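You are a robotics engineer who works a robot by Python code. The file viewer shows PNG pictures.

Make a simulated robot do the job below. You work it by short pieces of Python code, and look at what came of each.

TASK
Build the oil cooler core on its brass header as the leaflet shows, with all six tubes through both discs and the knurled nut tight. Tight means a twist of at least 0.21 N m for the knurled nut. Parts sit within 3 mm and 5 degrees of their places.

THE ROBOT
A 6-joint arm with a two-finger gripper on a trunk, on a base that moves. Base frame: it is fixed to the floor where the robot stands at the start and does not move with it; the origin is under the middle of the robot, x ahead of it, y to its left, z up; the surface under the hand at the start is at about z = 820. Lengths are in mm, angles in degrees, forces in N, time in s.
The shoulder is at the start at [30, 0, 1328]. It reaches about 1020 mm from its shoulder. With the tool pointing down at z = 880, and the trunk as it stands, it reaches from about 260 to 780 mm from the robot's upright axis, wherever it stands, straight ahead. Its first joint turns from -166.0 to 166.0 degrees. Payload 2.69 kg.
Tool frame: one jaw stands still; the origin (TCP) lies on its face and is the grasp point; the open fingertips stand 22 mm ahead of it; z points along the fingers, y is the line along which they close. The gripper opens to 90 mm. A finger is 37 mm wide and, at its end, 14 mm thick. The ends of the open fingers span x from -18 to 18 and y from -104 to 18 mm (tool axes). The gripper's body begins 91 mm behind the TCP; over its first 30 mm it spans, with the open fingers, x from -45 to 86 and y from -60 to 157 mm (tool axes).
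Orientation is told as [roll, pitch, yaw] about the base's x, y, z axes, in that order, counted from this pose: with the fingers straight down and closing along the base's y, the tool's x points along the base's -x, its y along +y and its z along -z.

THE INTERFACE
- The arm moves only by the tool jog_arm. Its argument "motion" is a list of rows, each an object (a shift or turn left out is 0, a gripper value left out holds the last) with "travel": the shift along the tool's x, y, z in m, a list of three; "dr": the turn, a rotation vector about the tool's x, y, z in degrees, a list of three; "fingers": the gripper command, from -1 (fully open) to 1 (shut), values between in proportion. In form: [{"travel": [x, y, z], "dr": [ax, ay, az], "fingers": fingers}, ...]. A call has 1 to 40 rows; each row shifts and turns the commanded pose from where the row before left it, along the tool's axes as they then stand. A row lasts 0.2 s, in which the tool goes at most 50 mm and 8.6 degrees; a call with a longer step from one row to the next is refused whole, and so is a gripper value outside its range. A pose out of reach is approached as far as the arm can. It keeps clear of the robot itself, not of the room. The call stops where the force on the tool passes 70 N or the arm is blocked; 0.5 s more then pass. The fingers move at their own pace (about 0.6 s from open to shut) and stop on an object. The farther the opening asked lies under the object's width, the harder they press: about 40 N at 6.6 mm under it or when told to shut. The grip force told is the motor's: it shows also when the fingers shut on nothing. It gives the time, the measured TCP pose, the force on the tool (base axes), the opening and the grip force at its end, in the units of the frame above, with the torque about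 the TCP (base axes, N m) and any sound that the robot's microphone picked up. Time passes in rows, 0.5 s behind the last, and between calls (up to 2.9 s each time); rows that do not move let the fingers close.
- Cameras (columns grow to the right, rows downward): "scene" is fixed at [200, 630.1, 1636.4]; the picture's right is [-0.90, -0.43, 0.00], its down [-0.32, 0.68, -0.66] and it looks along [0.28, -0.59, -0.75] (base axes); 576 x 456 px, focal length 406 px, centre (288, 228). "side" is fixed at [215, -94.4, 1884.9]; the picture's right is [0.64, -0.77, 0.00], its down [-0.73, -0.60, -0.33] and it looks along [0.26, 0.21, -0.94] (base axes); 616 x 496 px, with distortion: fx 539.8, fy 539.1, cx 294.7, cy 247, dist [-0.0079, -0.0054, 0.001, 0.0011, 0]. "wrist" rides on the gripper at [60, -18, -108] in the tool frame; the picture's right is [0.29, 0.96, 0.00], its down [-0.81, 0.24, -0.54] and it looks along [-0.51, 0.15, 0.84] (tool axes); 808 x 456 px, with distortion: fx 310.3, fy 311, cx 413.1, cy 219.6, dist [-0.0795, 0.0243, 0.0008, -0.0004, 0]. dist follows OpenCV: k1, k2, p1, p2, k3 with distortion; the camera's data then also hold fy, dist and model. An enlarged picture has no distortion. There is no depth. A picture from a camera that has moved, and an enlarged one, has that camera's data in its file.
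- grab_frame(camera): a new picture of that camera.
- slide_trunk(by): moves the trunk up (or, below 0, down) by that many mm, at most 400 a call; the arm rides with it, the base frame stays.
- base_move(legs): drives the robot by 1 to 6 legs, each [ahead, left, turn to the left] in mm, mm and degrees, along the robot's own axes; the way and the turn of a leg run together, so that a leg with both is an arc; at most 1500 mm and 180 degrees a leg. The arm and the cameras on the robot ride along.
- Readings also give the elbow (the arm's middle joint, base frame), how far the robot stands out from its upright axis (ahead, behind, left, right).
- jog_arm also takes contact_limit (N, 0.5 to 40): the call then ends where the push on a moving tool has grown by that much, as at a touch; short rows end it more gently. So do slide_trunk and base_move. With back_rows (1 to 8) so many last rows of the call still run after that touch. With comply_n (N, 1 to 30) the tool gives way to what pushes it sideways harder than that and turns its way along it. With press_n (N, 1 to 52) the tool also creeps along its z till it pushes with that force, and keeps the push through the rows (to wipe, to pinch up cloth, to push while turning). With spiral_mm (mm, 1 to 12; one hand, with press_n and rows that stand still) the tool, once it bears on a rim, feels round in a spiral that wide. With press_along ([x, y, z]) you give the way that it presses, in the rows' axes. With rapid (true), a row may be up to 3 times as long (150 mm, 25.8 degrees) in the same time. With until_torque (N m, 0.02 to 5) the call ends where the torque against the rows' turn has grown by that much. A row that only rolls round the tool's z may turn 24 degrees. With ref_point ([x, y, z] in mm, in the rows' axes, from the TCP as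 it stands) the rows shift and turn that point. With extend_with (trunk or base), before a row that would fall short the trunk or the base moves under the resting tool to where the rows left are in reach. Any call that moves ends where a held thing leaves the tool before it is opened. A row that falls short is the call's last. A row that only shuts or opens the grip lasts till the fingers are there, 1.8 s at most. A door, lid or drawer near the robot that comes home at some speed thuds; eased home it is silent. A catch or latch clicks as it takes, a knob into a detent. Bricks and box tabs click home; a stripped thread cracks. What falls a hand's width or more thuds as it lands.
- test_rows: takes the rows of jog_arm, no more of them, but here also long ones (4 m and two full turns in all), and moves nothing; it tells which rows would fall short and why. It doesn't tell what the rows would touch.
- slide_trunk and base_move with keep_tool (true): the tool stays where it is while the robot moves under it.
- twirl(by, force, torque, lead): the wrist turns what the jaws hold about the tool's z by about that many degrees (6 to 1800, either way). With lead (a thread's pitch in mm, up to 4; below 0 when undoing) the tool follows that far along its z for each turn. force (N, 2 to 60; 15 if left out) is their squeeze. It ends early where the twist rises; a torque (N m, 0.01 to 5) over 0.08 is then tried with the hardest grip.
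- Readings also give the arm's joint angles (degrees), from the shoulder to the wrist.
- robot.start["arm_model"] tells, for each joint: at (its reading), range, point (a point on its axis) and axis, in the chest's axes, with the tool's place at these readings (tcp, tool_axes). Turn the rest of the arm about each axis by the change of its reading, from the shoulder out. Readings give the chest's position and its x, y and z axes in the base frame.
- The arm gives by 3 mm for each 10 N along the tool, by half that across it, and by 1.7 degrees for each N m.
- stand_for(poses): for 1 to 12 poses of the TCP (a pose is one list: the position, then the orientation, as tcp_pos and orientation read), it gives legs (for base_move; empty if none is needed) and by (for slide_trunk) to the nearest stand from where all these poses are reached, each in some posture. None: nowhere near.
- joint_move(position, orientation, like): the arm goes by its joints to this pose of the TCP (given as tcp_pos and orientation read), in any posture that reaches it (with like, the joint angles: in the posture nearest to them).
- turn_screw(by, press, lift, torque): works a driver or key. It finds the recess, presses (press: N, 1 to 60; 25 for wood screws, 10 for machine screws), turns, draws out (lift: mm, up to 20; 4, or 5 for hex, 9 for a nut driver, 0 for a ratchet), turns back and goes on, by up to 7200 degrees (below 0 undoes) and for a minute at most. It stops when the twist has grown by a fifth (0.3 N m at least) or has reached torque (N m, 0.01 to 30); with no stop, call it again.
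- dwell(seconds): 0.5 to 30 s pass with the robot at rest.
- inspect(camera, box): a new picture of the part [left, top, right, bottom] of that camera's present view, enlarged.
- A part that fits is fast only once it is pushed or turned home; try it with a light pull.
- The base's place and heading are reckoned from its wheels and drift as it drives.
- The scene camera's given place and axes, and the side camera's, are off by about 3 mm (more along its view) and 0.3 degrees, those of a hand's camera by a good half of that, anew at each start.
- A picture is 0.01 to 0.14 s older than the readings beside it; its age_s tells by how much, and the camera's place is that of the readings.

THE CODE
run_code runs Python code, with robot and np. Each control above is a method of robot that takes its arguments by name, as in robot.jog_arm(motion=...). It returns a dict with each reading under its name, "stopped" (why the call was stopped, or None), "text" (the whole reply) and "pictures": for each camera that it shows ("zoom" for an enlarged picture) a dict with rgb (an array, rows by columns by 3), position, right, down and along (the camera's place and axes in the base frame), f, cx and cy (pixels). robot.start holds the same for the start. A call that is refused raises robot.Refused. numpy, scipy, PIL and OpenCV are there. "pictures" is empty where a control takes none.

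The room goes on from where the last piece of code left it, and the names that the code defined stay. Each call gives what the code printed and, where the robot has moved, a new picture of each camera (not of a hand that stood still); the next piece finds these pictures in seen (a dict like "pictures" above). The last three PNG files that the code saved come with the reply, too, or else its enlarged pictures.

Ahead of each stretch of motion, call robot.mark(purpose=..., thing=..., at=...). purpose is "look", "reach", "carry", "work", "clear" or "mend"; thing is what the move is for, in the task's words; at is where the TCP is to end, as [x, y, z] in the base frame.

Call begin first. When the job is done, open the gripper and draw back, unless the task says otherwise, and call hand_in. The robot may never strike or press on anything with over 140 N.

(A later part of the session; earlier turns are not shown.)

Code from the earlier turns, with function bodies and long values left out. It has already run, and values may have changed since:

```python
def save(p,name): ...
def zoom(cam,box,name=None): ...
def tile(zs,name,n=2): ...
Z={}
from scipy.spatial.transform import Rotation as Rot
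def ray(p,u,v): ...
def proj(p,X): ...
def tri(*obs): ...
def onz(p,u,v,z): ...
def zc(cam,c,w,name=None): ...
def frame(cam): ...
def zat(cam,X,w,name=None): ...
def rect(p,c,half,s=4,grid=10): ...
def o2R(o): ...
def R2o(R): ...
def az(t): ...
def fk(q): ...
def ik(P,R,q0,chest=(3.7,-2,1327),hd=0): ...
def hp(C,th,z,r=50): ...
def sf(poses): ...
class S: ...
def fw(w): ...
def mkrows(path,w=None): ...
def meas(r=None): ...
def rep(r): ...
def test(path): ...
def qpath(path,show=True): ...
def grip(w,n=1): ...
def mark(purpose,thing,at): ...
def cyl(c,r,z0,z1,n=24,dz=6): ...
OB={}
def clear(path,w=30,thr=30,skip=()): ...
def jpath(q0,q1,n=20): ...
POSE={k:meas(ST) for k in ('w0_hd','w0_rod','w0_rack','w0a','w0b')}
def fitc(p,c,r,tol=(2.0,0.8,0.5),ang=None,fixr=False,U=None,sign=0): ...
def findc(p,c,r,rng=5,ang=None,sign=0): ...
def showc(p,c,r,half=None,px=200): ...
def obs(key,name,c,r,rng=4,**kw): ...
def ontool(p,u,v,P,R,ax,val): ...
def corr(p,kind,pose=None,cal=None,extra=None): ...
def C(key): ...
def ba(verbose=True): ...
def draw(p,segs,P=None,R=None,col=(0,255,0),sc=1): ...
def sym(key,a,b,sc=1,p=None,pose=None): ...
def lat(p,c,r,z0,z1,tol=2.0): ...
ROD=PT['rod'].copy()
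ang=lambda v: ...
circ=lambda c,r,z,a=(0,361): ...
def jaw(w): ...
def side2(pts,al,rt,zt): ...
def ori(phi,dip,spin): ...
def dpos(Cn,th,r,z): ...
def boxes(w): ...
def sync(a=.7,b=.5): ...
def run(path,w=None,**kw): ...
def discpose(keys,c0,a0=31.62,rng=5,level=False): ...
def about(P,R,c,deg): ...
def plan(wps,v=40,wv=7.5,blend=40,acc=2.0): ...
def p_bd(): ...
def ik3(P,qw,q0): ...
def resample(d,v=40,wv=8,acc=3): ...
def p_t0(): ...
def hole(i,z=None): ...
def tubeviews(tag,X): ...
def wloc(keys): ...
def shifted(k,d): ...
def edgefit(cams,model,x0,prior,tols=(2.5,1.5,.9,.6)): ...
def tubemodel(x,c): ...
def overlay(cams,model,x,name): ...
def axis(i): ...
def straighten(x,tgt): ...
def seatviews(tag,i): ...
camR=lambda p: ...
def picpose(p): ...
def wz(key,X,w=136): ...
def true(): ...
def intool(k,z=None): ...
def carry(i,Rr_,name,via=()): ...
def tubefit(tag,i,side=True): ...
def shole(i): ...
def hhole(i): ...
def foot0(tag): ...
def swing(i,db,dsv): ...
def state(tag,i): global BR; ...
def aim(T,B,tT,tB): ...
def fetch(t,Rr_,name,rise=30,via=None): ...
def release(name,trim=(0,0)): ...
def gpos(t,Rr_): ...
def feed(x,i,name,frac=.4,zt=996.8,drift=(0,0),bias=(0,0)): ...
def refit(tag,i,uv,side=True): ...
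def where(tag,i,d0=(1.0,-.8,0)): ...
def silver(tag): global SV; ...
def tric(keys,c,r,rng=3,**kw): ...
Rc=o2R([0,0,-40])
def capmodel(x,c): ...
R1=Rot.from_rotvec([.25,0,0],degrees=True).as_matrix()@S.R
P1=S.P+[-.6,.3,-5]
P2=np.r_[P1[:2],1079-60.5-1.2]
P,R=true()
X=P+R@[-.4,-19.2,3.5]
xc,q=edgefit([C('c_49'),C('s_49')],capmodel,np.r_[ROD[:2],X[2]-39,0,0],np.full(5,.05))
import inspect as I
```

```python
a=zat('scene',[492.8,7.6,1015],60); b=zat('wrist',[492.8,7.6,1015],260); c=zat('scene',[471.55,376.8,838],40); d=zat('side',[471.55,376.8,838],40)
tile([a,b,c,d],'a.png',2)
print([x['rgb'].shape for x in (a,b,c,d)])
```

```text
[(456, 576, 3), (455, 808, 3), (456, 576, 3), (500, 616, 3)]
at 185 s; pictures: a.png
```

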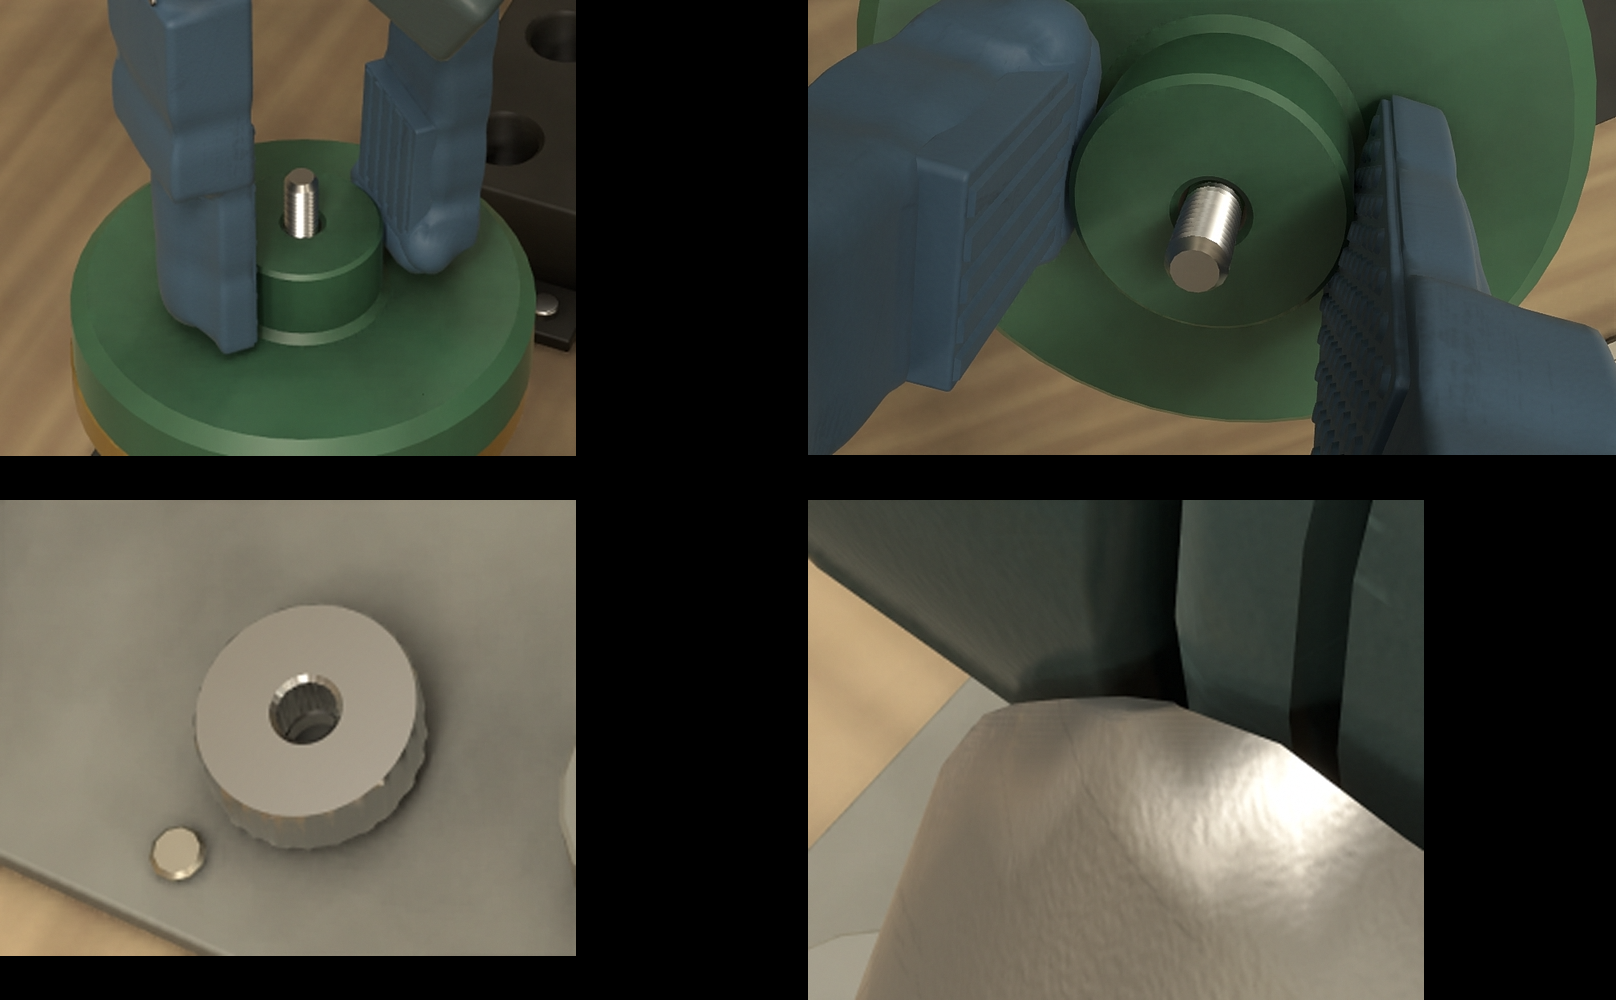

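```python
P,R=true(); print(P,R2o(R))
X=P+R@[0,-42,2]
Z['cj']=zat('scene',X,34); wz('wj',P+R@[0,-40,4],150)
Z['cj2']=zat('scene',P+R@[0,-20,-20],90); Z['cj3']=zat('scene',P+R@[0,0,8],34)
segs=[[[0,-38,z],[0,-34,z]] for z in (-10,0,10,20)]+[[[0,-38,-10],[0,-38,20]]]+[[[0,0,z],[0,-3,z]] for z in (-10,0,10,20)]+[[[0,0,-10],[0,0,20]]]
tile([draw(C(k),segs,P,R) for k in ('cj','wj','cj2','cj3')],'a.png',2)
```

```text
[ 502.58   23.74 1017.71] [ -0.19   0.03 -39.96]
at 185 s; pictures: a.png
```

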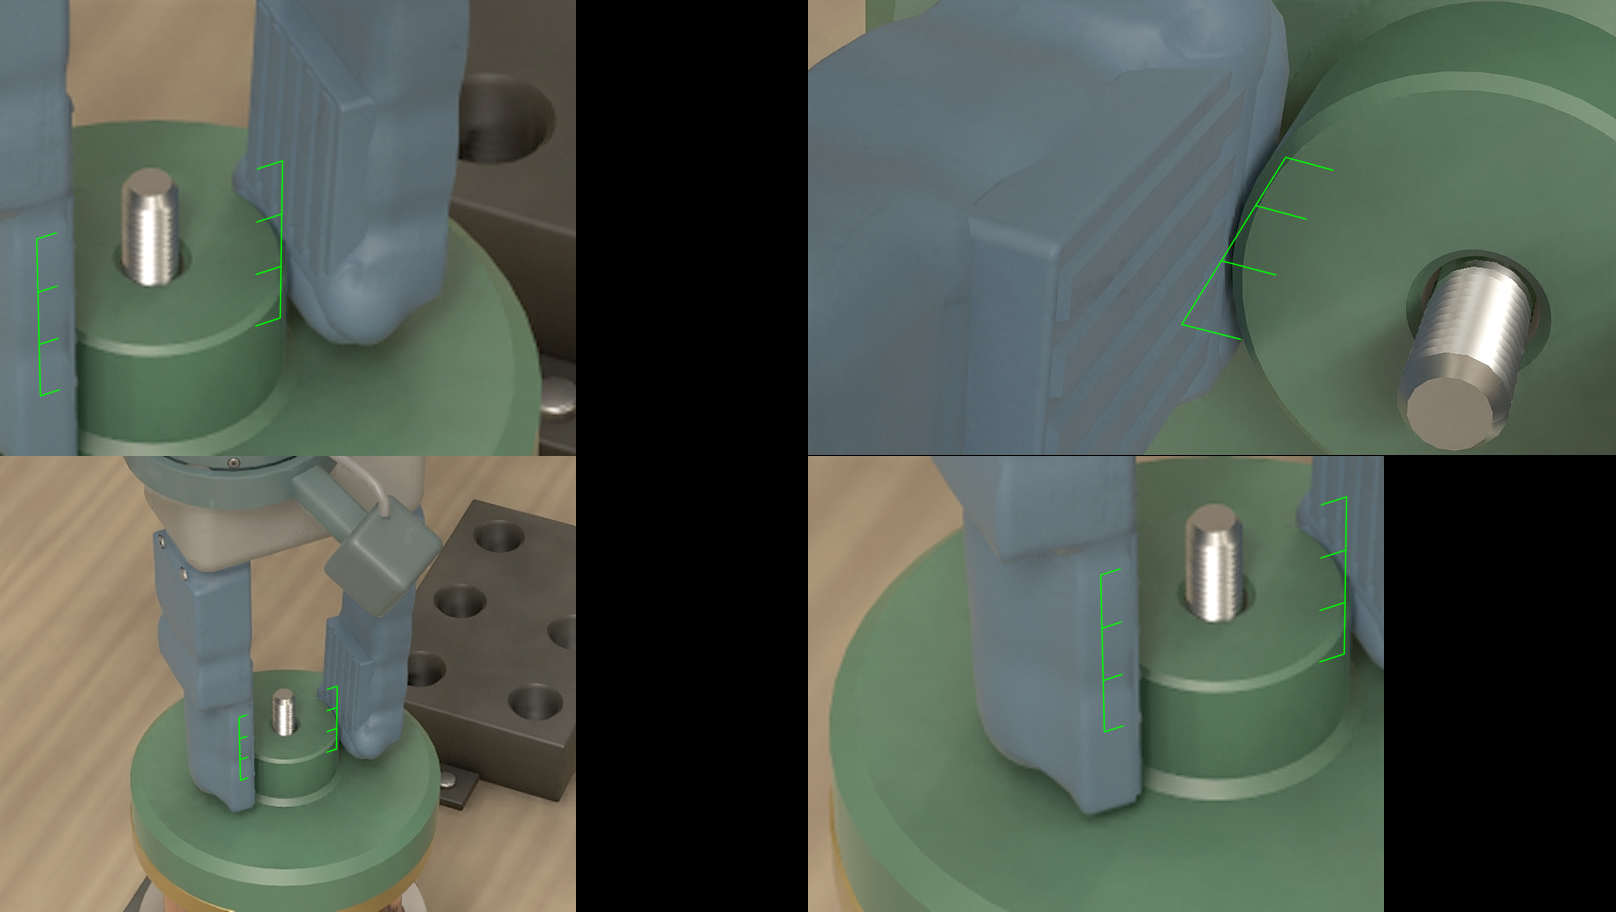

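```python
ROD=np.array([492.8,7.6,1029.0]); NUT=np.array([471.55,376.8,842.8])
cyl=lambda c,r,z0,z1,n=4:np.array([[c[0]+r*np.cos(a),c[1]+r*np.sin(a),z] for a in np.radians(np.arange(0,360,8)) for z in np.linspace(z0,z1,n)])
OB['cap']=np.r_[cyl(ROD,56,975,995.5),cyl(ROD,19,995,1015.3)]
OB['posts']=np.r_[cyl([413,366],21,826,851),cyl([558,370],21,826,851),cyl([413,366],4,851,861),cyl([558,370],4,851,861)]
Z['cn']=zat('scene',[471.55,376.8,838],40); p=C('cn')
print('screw',onz(p,178,851,828))
print(fitc(p,NUT,15.6),fitc(p,NUT,5.1,(1,.6,.4)))
Rn=o2R([0,0,40]); G=NUT+Rn[:,1]*18.0
P0=S.P+S.R[:,1]*2.5
sv=(S.P,S.R); S.P=P0
pa=plan([(np.r_[P0[:2],1085],Rc),(np.array([478,230,1060.]),o2R([0,0,5])),(np.r_[G[:2],960],Rn),(np.r_[G[:2],885],Rn)],blend=[25,80,45])
S.P,S.R=sv
pa=[(S.P,S.R),(P0,S.R)]+pa
clear(pa[2:],48,25); test(pa)
for q,r in pa: print(q,R2o(r))
```

```text
screw [445.44 456.47 828.  ]
(array([471.45, 377.01, 842.8 ]), np.float64(15.524222405441735), 0.9888888888888889) (array([471.5, 377. , 842.8]), np.float64(5.185820742516179), 0.9888888888888889)
clearance {('rod', 'ff'): (17.3, 0), ('rod', 'mf'): (22.8, 0), ('rod', 'mf1'): (22.8, 0), ('cap', 'ff'): (2.3, 0), ('cap', 'mf'): (7.7, 0), ('cap', 'mf1'): (14.6, 0), ('posts', 'ff'): (17.2, 15)}
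18 rows; max 39.393526685109876 7.386286261773396
every row is in reach
[ 503.92   22.78 1018.  ] [  0.19   0.16 -40.  ]
[ 505.53   24.7  1018.01] [  0.19   0.16 -40.  ]
[ 505.53   24.7  1027.86] [  0.16   0.14 -40.  ]
[ 505.53   24.7  1057.4 ] [  0.08   0.07 -40.  ]
[ 502.75   45.38 1082.31] [  0.     0.   -35.47]
[ 498.23   79.08 1078.38] [  0.     0.   -28.08]
[ 493.72  112.78 1074.27] [  0.     0.   -20.69]
[ 489.2   146.48 1070.17] [  0.     0.   -13.31]
[ 484.73  180.19 1064.89] [ 0.    0.   -5.92]
[ 480.4   213.94 1056.27] [0.   0.   1.46]
[ 476.23  247.73 1043.9 ] [0.   0.   8.85]
[ 472.24  281.57 1027.34] [ 0.    0.   16.24]
[ 468.46  315.05 1007.04] [ 0.    0.   23.54]
[464.72 348.34 986.31] [ 0.    0.   30.79]
[461.39 378.03 961.04] [ 0.    0.   37.26]
[459.98 390.56 924.39] [ 0.    0.   39.99]
[459.98 390.59 894.85] [ 0.  0. 40.]
[459.98 390.59 885.  ] [ 0.  0. 40.]
at 185 s; pictures: scene, wrist, side, 815_zoom.png
```

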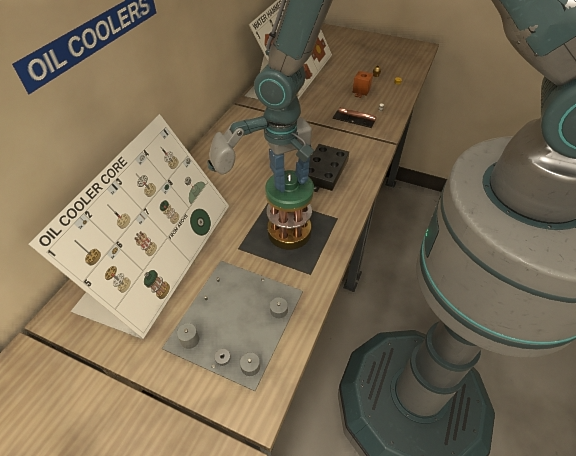

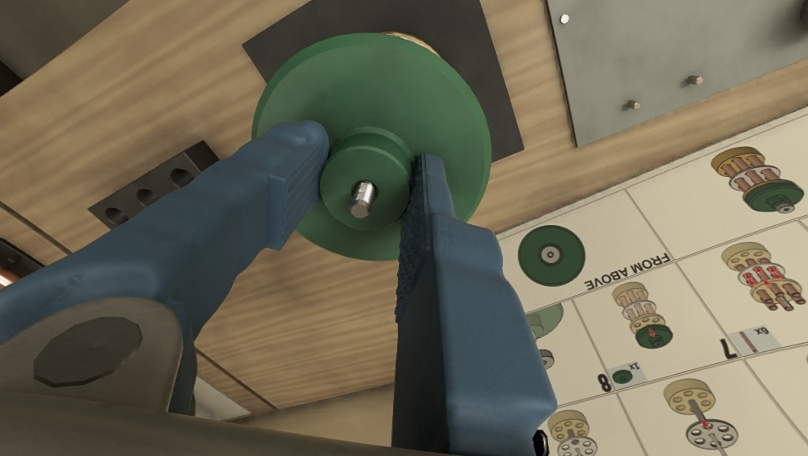

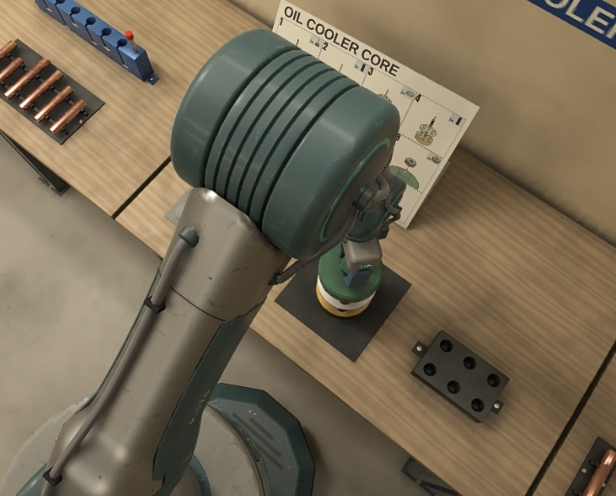

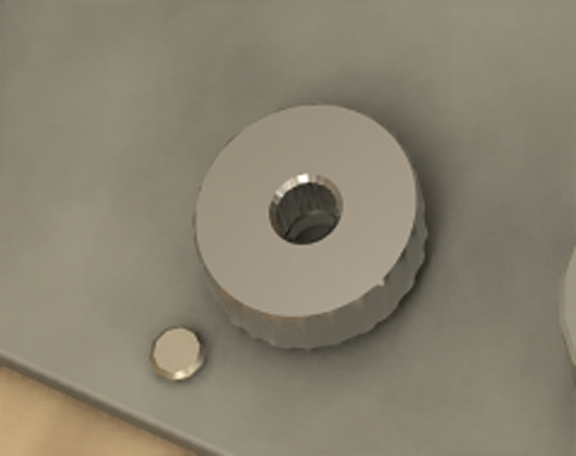

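```python
print('screw',onz(C('cn'),178,353,828))
mark('clear','green cap',P0)
run([(S.P,S.R),(S.P+S.R[:,1]*0.8,S.R),(P0,S.R)],47)
mark('reach','knurled nut',np.r_[G[:2],849.5])
r=run(pa[2:],46)
wz('wn',NUT,150); Z['cn2']=zat('scene',NUT+[0,0,10],60); Z['cc']=zat('scene',[492.8,7.6,1005],60); Z['sc']=zat('side',[492.8,7.6,1005],90)
tile([Z['wn'],Z['cn2'],Z['cc'],Z['sc']],'a.png',2)
print(POSE['wn'][0],R2o(POSE['wn'][1]))
p=C('wn'); c=findc(p,NUT,15.5,4); print(fitc(p,c,15.5),fitc(p,c,5.15,(1,.6,.4)))
```

```text
screw [481.83 398.24 828.  ]
t 186.5 stop None tcp [ 503.9   25.6 1017.7] o [-0.2, 0.1, -40.2] err [-1.63  0.9  -0.31] [-0.34  0.21 -0.2 ] 
  F [0.2, 0.7, 0.0] T [0.02, -0.01, -0.01] w 46.6 gf 0.1 q [-3.1, 43.3, 0.0, 116.9, -0.4, 19.8, 43.5] chest [4.5, 0.4, 1328.2]
   {"joints allow a turn about the tool's z of": [130.0, -210.0]}
t 190.9 stop None tcp [460.8 392.9 883.1] o [-0.1, 0.0, 40.1] err [ 0.82  2.31 -1.9 ] [-0.08 -0.06  0.1 ] 
  F [0.2, 0.4, 0.0] T [0.0, 0.02, -0.02] w 46.6 gf 0.0 q [-42.4, 67.0, 0.0, 89.0, -0.2, 23.8, 2.5] chest [2.8, 3.5, 1326.7]
   {"joints allow a turn about the tool's z of": [170.0, -170.0]}
[459.53 391.86 885.32] [-0.11  0.05 40.21]
(array([472.02, 376.29, 842.8 ]), np.float64(15.553336259656175), 0.9444444444444444) (array([472.02, 376.27, 842.8 ]), np.float64(5.18215210245921), 1.0)
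at 191 s; pictures: scene, wrist, side, a.png
```

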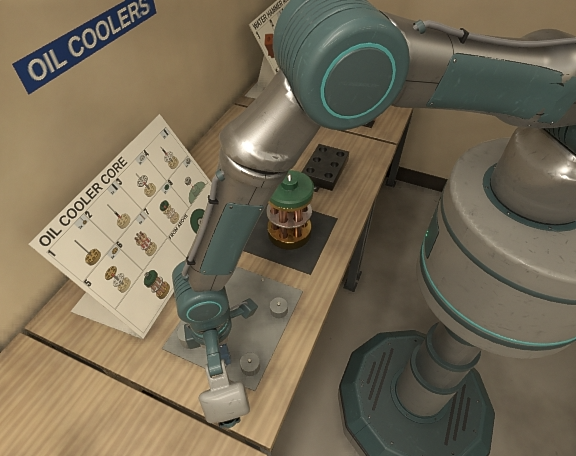

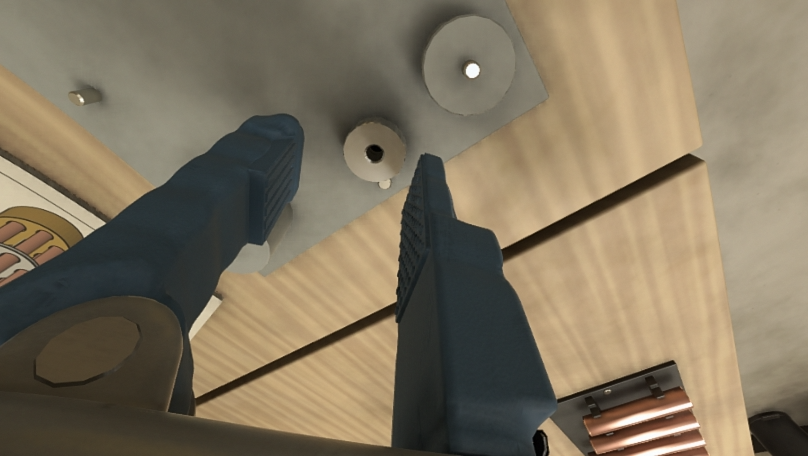

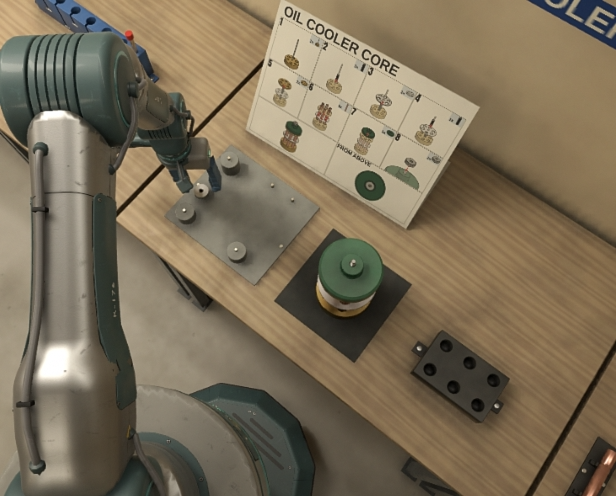

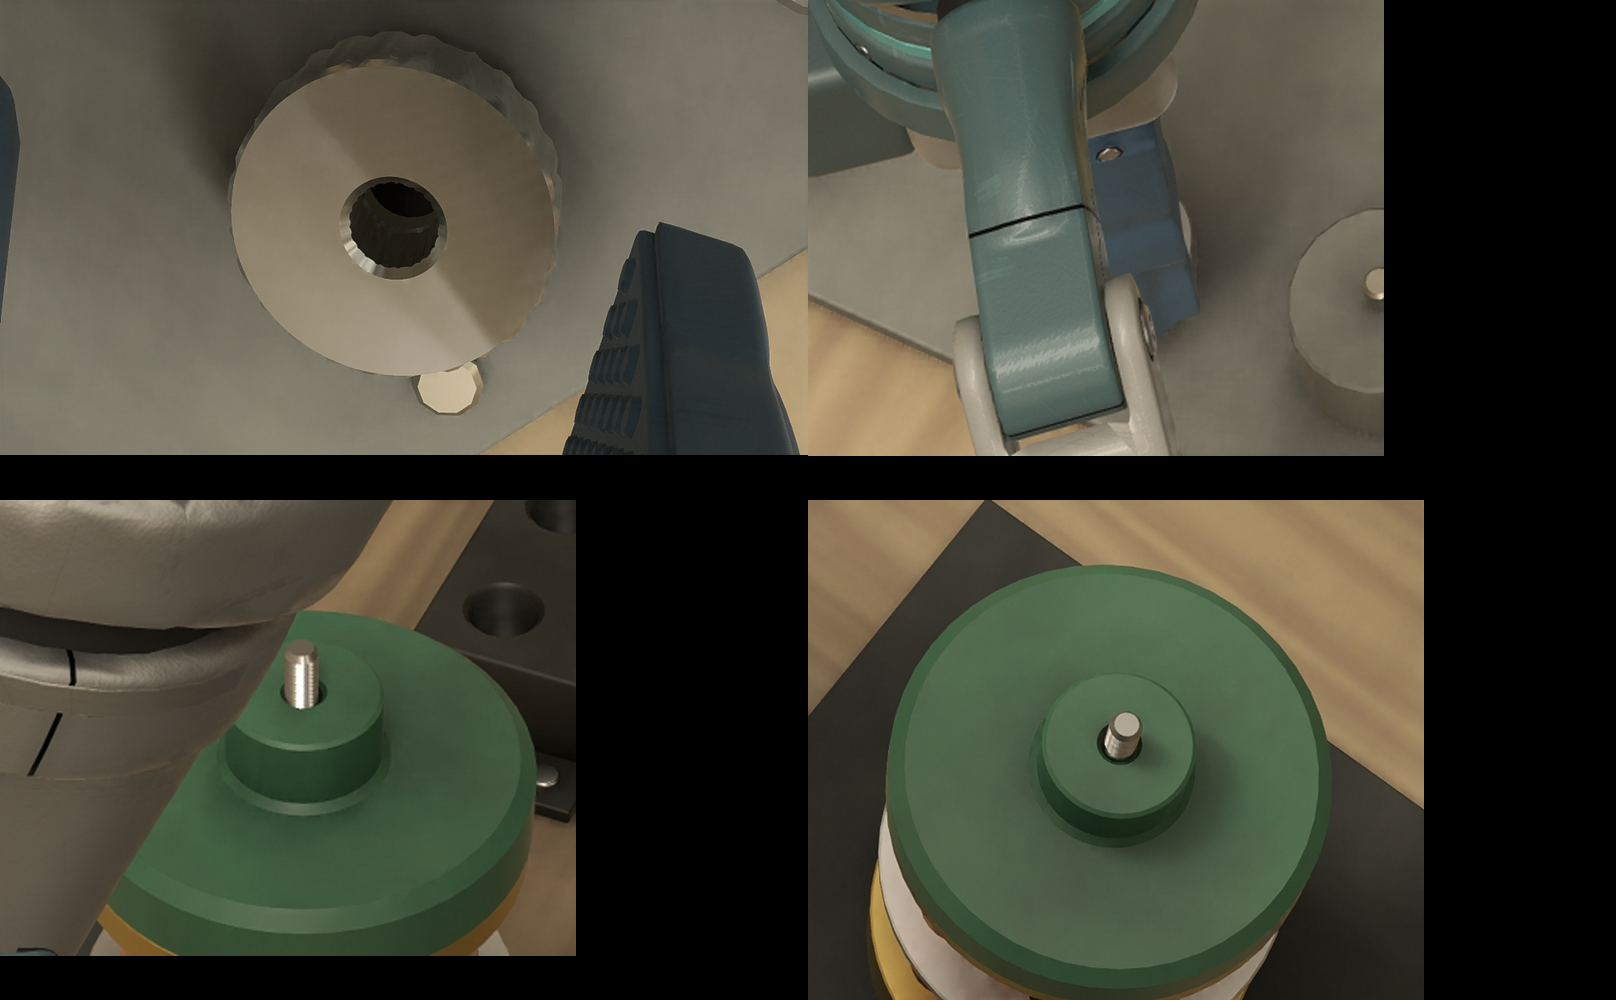

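```python
def nutin(key,X,w=150):
    wz(key,X,w); p=C(key); P,R=POSE[key]
    c=findc(p,X,5.17,5); a=fitc(p,c,15.53,(1.5,.6,.4)); b=fitc(p,c,5.17,(1,.6,.4))
    cp=np.array(p['position']); cc=cp+(a[0]-cp)*15.53/a[1]
    L=R.T@(cc-P); print(key,'outer',a,'inner',b,'\n  nut top in tool',L); return L
L=nutin('wn',NUT)
wz('wh',NUT-[0,0,5],70); p=C('wh'); c=fitc(p,findc(p,NUT,5.17,4),5.17,(1,.6,.4))[0]
Z['sn']=zat('side',NUT-[0,0,5],50)
print(fitc(C('sn'),NUT,15.5))
im=draw(p,[circ(c,4.2,c[2]-d,(200,250)) for d in (1,8,12,16)])
im2=(255*(p['rgb']/255.)**0.4).astype(np.uint8)
tile([im,im2,Z['sn']],'a.png',2)
```

```text
wn outer (array([472.02, 376.29, 842.8 ]), np.float64(15.55440933707465), 0.9555555555555556) inner (array([472.03, 376.28, 842.8 ]), np.float64(5.181625937913904), 0.9888888888888889) 
  nut top in tool [  0.57 -19.88  42.32]
(array([471.72, 376.33, 842.8 ]), np.float64(15.531250722352793), 0.9333333333333333)
at 191 s; pictures: a.png
```

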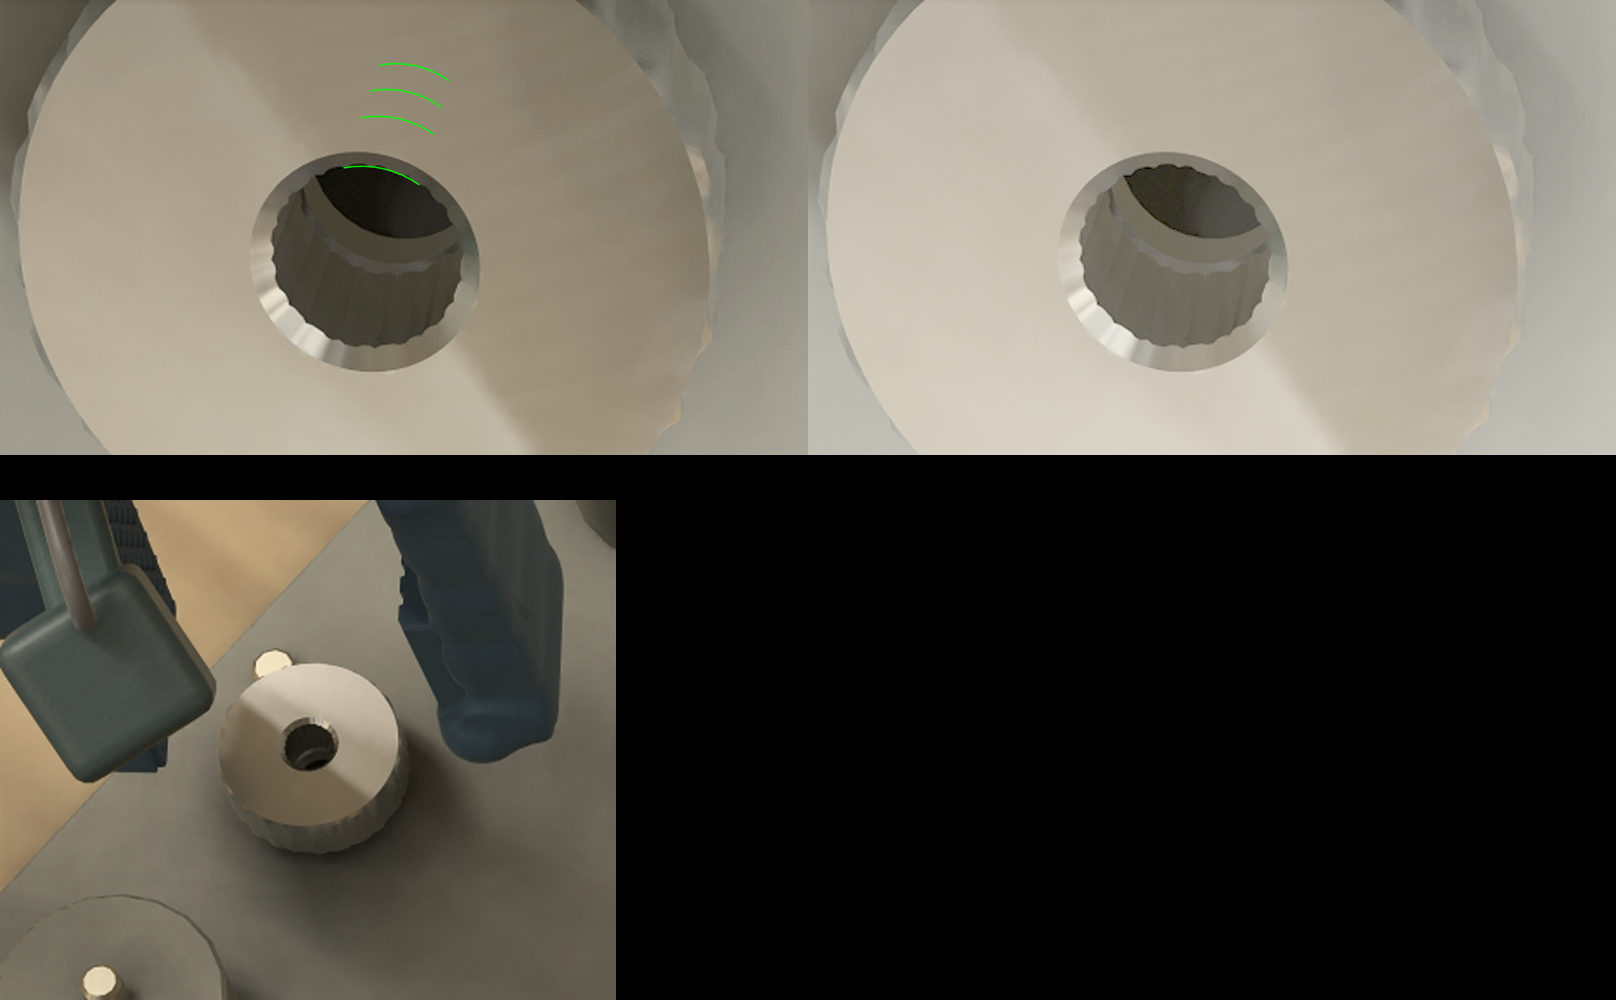

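```python
T=S.P+S.R@(L-[0,-17.6,6.0]); print(T)
mark('reach','knurled nut',T)
run(plan([(T+[0,0,18],None),(T,None)],v=14,blend=[8]),44)
L=nutin('wn1',NUT,200)
tile([Z['wn1']],'a.png',1)
```

```text
[461.   388.48 848.68]
t 192.2 stop None tcp [461.5 388.7 848.9] o [-0.1, 0.1, 40.1] err [0.5  0.22 0.22] [-0.14  0.01  0.1 ] 
  F [-0.8, -0.9, 0.5] T [0.02, 0.04, -0.03] w 43.5 gf 0.0 q [-42.1, 71.4, 0.0, 86.2, -0.2, 22.4, 2.3] chest [2.9, 3.5, 1326.7]
   {"joints allow a turn about the tool's z of": [170.0, -170.0]}
wn1 outer (array([470.65, 375.66, 842.8 ]), np.float64(15.303748521591425), 0.9888888888888889) inner (array([470.66, 375.66, 842.8 ]), np.float64(5.100001268248919), 1.0) 
  nut top in tool [ -0.9  -16.84   7.37]
at 192 s; pictures: scene, wrist, side, a.png
```

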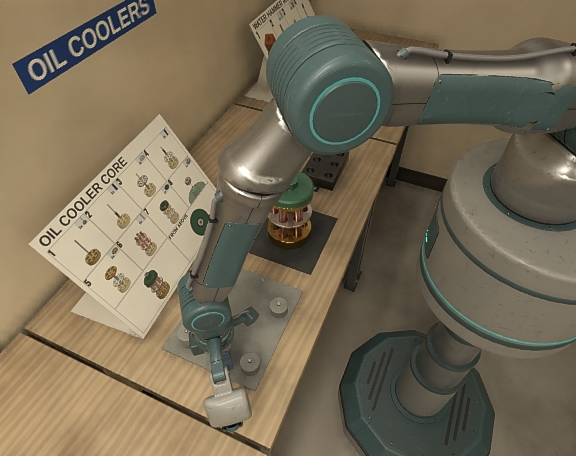

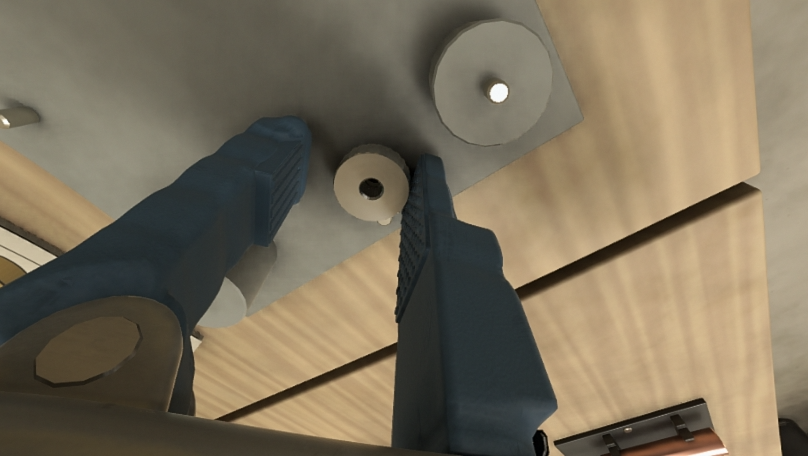

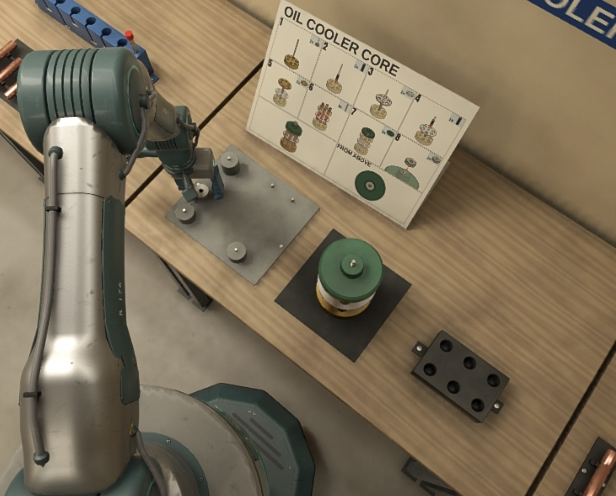

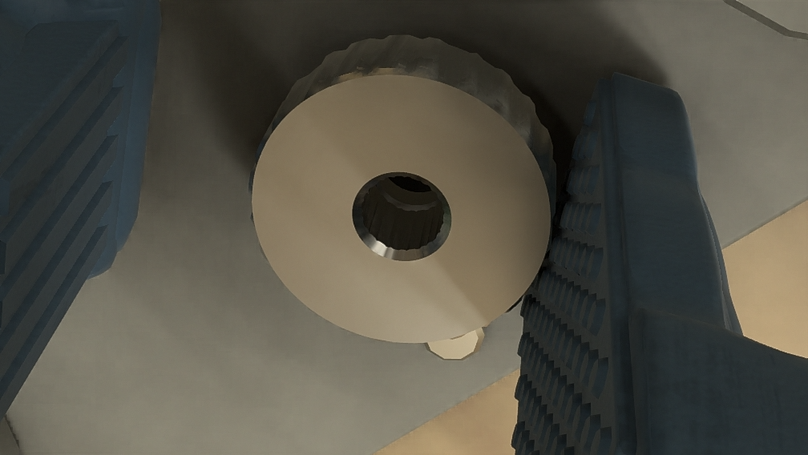

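```python
T=S.P+S.R@[-0.6,0,1.2]
mark('reach','knurled nut',T)
run([(T,S.R)]*3,lambda i,n:[36,28,0][i])
L=nutin('wn2',NUT,200); Z['sn2']=zat('side',NUT-[0,0,5],50)
tile([Z['wn2'],Z['sn2']],'a.png',2)
```

```text
t 193.5 stop None tcp [460.  389.9 846.1] o [-0.1, 0.2, 40.1] err [-1.46  1.04 -1.38] [-0.21  0.09  0.1 ] 
  F [0.1, 0.0, 0.5] T [-0.01, 0.0, 0.01] w 30.3 gf 39.2 q [-42.2, 71.6, 0.0, 85.7, -0.3, 22.8, 2.4] chest [2.9, 3.5, 1326.7]
   {'mean force': [0.19, -0.17, -0.09], "joints allow a turn about the tool's z of": [170.0, -170.0]}
wn2 outer (array([471.37, 376.72, 842.8 ]), np.float64(15.403544862405338), 0.9666666666666667) inner (array([471.37, 376.72, 842.8 ]), np.float64(5.128815821212277), 1.0) 
  nut top in tool [ -0.67 -16.22   5.69]
at 194 s; pictures: scene, wrist, side, a.png
```

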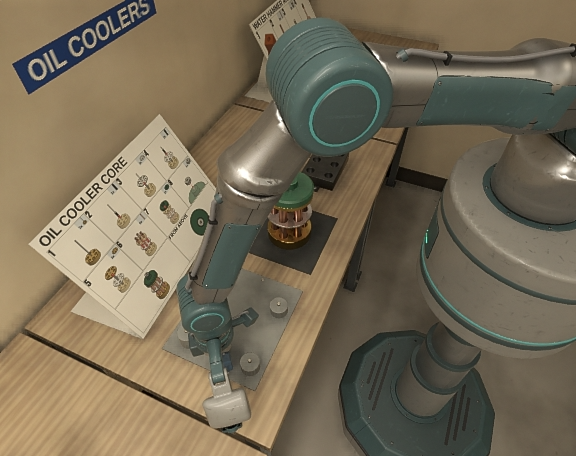

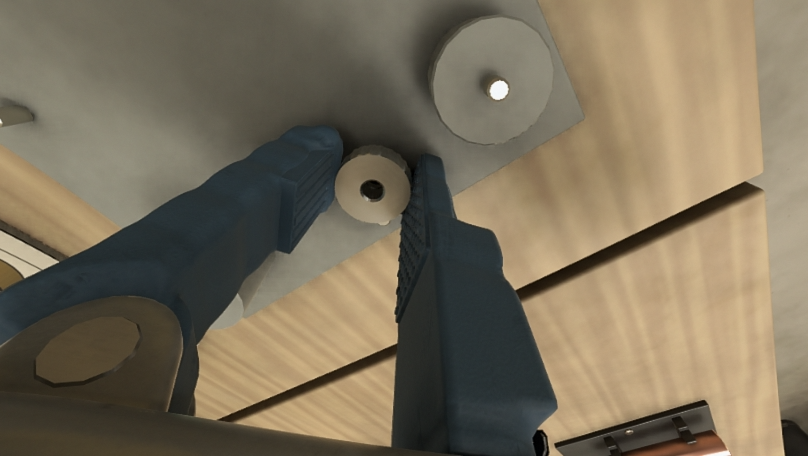

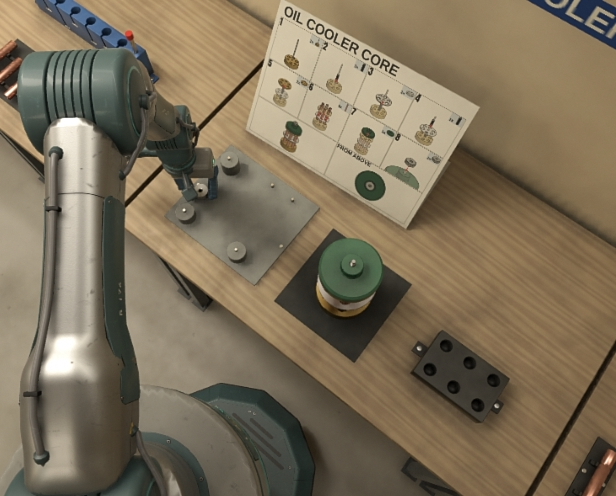

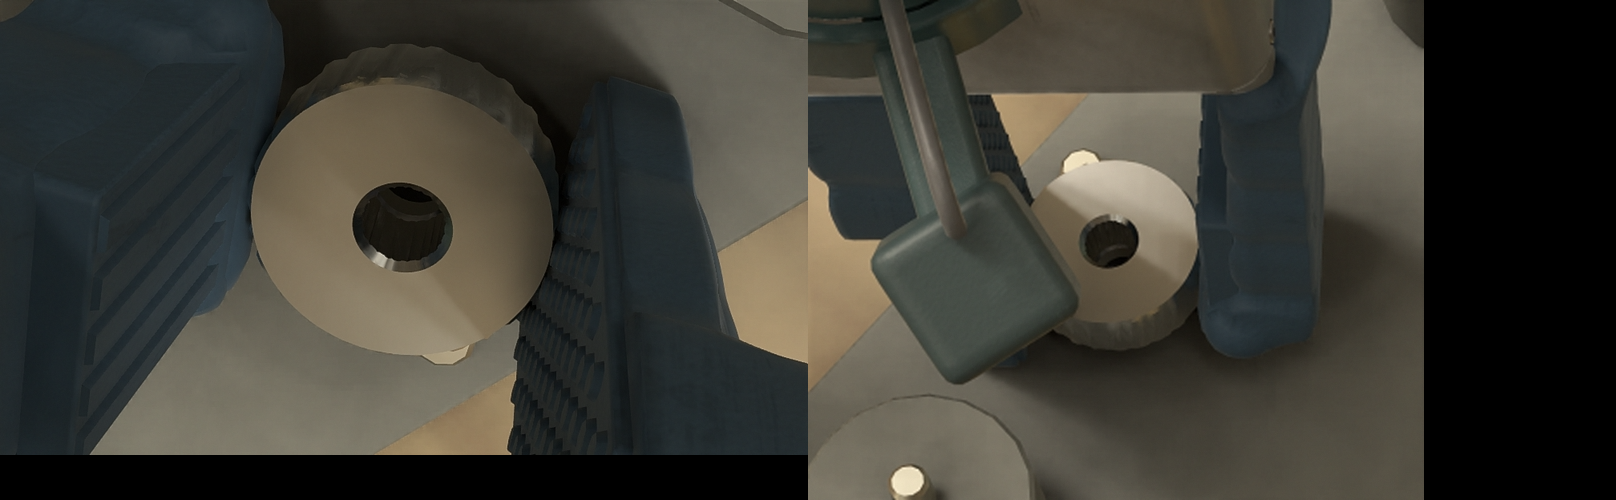

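```python
LN=L.copy(); Rs=o2R([0,0,140]); A=np.r_[(ROD-Rs@LN)[:2],1059.]
pa=plan([(np.r_[S.P[:2],960],o2R([0,0,50])),(np.array([485,200,1085.]),o2R([0,0,100])),(np.r_[A[:2],1090],Rs),(A,Rs)],blend=[50,80,22])
clear(pa,32,35); test(pa)
for q,r in pa: print(q,R2o(r))
rows=mkrows(pa)+[{'travel':[0,0,0],'dr':[0,0,20]}]*15
print(robot.test_rows(motion=rows)['text'])
```

```text
clearance {('table', 'ff'): (11.6, 0), ('table', 'mf'): (10.6, 0), ('table', 'mf1'): (33.6, 0), ('posts', 'ff'): (12.1, 0), ('posts', 'mf'): (26.8, 0), ('posts', 'mf1'): (25.1, 0), ('posts', 'ff2'): (32.1, 0), ('rod', 'ff'): (14.2, 17), ('rod', 'mf'): (13.2, 17), ('cap', 'ff'): (21.7, 17), ('cap', 'mf'): (20.7, 17), ('rod', 'mf1'): (31.3, 17)}
18 rows; max 37.697737657363966 7.072330383179505
every row is in reach
[461.46 388.86 856.91] [ 0.    0.   40.84]
[461.46 388.86 885.2 ] [ 0.    0.   43.35]
[461.56 388.13 922.89] [ 0.    0.   46.85]
[463.04 376.22 958.33] [ 0.    0.   52.46]
[465.95 352.82 983.62] [ 0.    0.   59.52]
[ 469.27  326.19 1001.48] [ 0.    0.   66.59]
[ 472.6   299.47 1019.16] [ 0.    0.   73.66]
[ 475.93  272.76 1036.84] [ 0.    0.   80.74]
[ 479.07  245.54 1053.64] [ 0.    0.   87.81]
[ 481.52  216.57 1067.36] [ 0.    0.   94.88]
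[ 483.23  185.66 1077.68] [  0.     0.   101.95]
[ 484.13  152.66 1084.33] [  0.     0.   109.03]
[ 484.15  117.39 1087.01] [  0.    0.  116.1]
[ 483.77   81.1  1087.9 ] [  0.     0.   123.17]
[ 483.4    44.81 1088.78] [  0.     0.   130.24]
[ 483.03    8.52 1088.98] [  0.     0.   137.32]
[ 482.88   -5.25 1068.43] [  0.   0. 140.]
[ 482.88   -5.25 1059.  ] [  0.   0. 140.]
every row is in reach
at 194 s; pictures: scene, wrist, side
```

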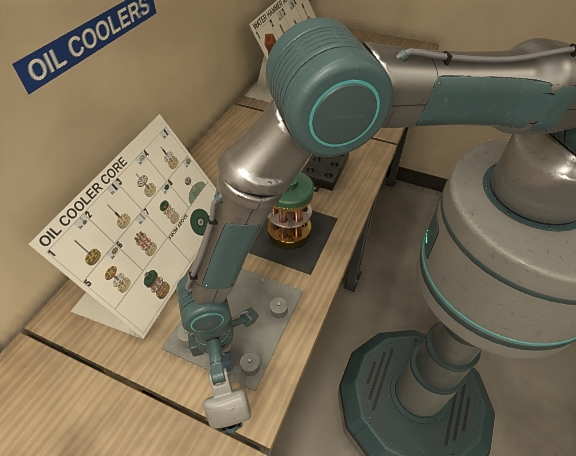

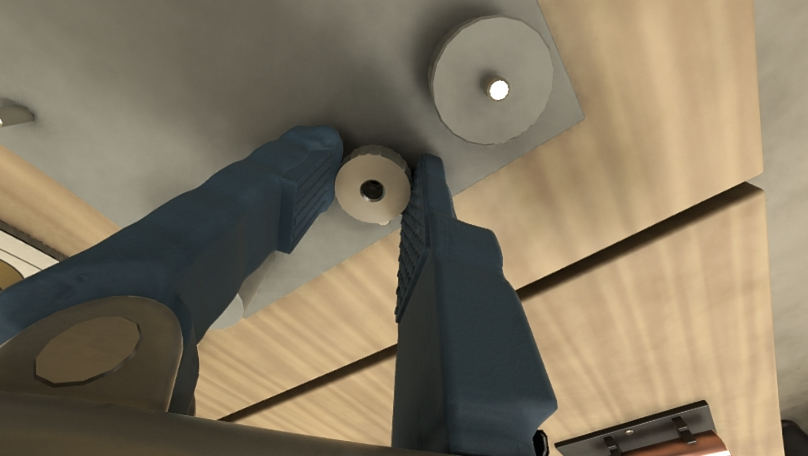

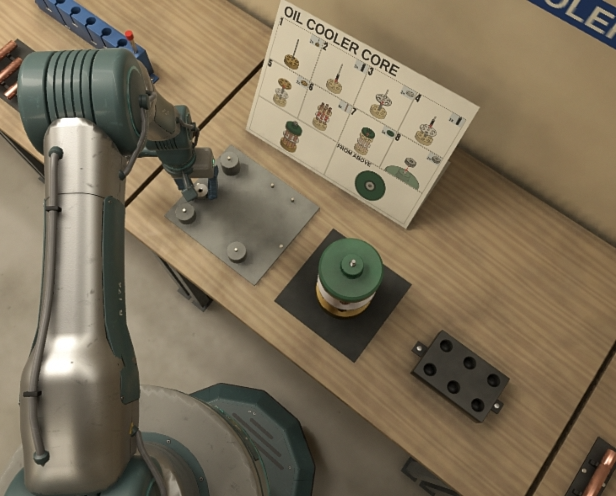

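```python
A[2]=1061
pa=plan([(np.r_[S.P[:2],960],o2R([0,0,50])),(np.array([485,200,1085.]),o2R([0,0,100])),(np.r_[A[:2],1090],Rs),(A,Rs)],blend=[50,80,22],acc=2.5)
mark('carry','knurled nut',np.r_[A[:2],1046])
run(pa)
Xn=S.P+S.R@LN
L=nutin('wn3',Xn,200); Z['cn3']=zat('scene',Xn-[0,0,18],50); Z['sn3']=zat('side',Xn-[0,0,10],70); Z['ct']=zat('scene',NUT-[0,0,10],40); wz('wn3b',Xn,420)
tile([Z['wn3'],Z['cn3'],Z['wn3b'],Z['sn3'],Z['ct']],'a.png',2)
```

```text
t 198.0 stop None tcp [ 482.1   -6.2 1060.4] o [0.1, 0.1, 140.0] err [-0.78 -0.95 -0.6 ] [-0.14 -0.01 -0.  ] 
  F [-0.7, 0.4, -1.0] T [-0.03, 0.0, 0.02] w 30.3 gf 39.4 q [0.7, 36.1, 0.0, 121.8, -0.2, 22.0, -140.4] chest [5.1, 1.0, 1327.8]
   {"joints allow a turn about the tool's z of": [310.0, -30.0]}
wn3 outer (array([ 492.47,    8.07, 1055.31]), np.float64(15.724378741818283), 1.0) inner (array([ 492.47,    8.07, 1055.31]), np.float64(5.232205950689593), 1.0) 
  nut top in tool [ -0.55 -16.22   5.5 ]
at 198 s; pictures: scene, wrist, side, a.png
```

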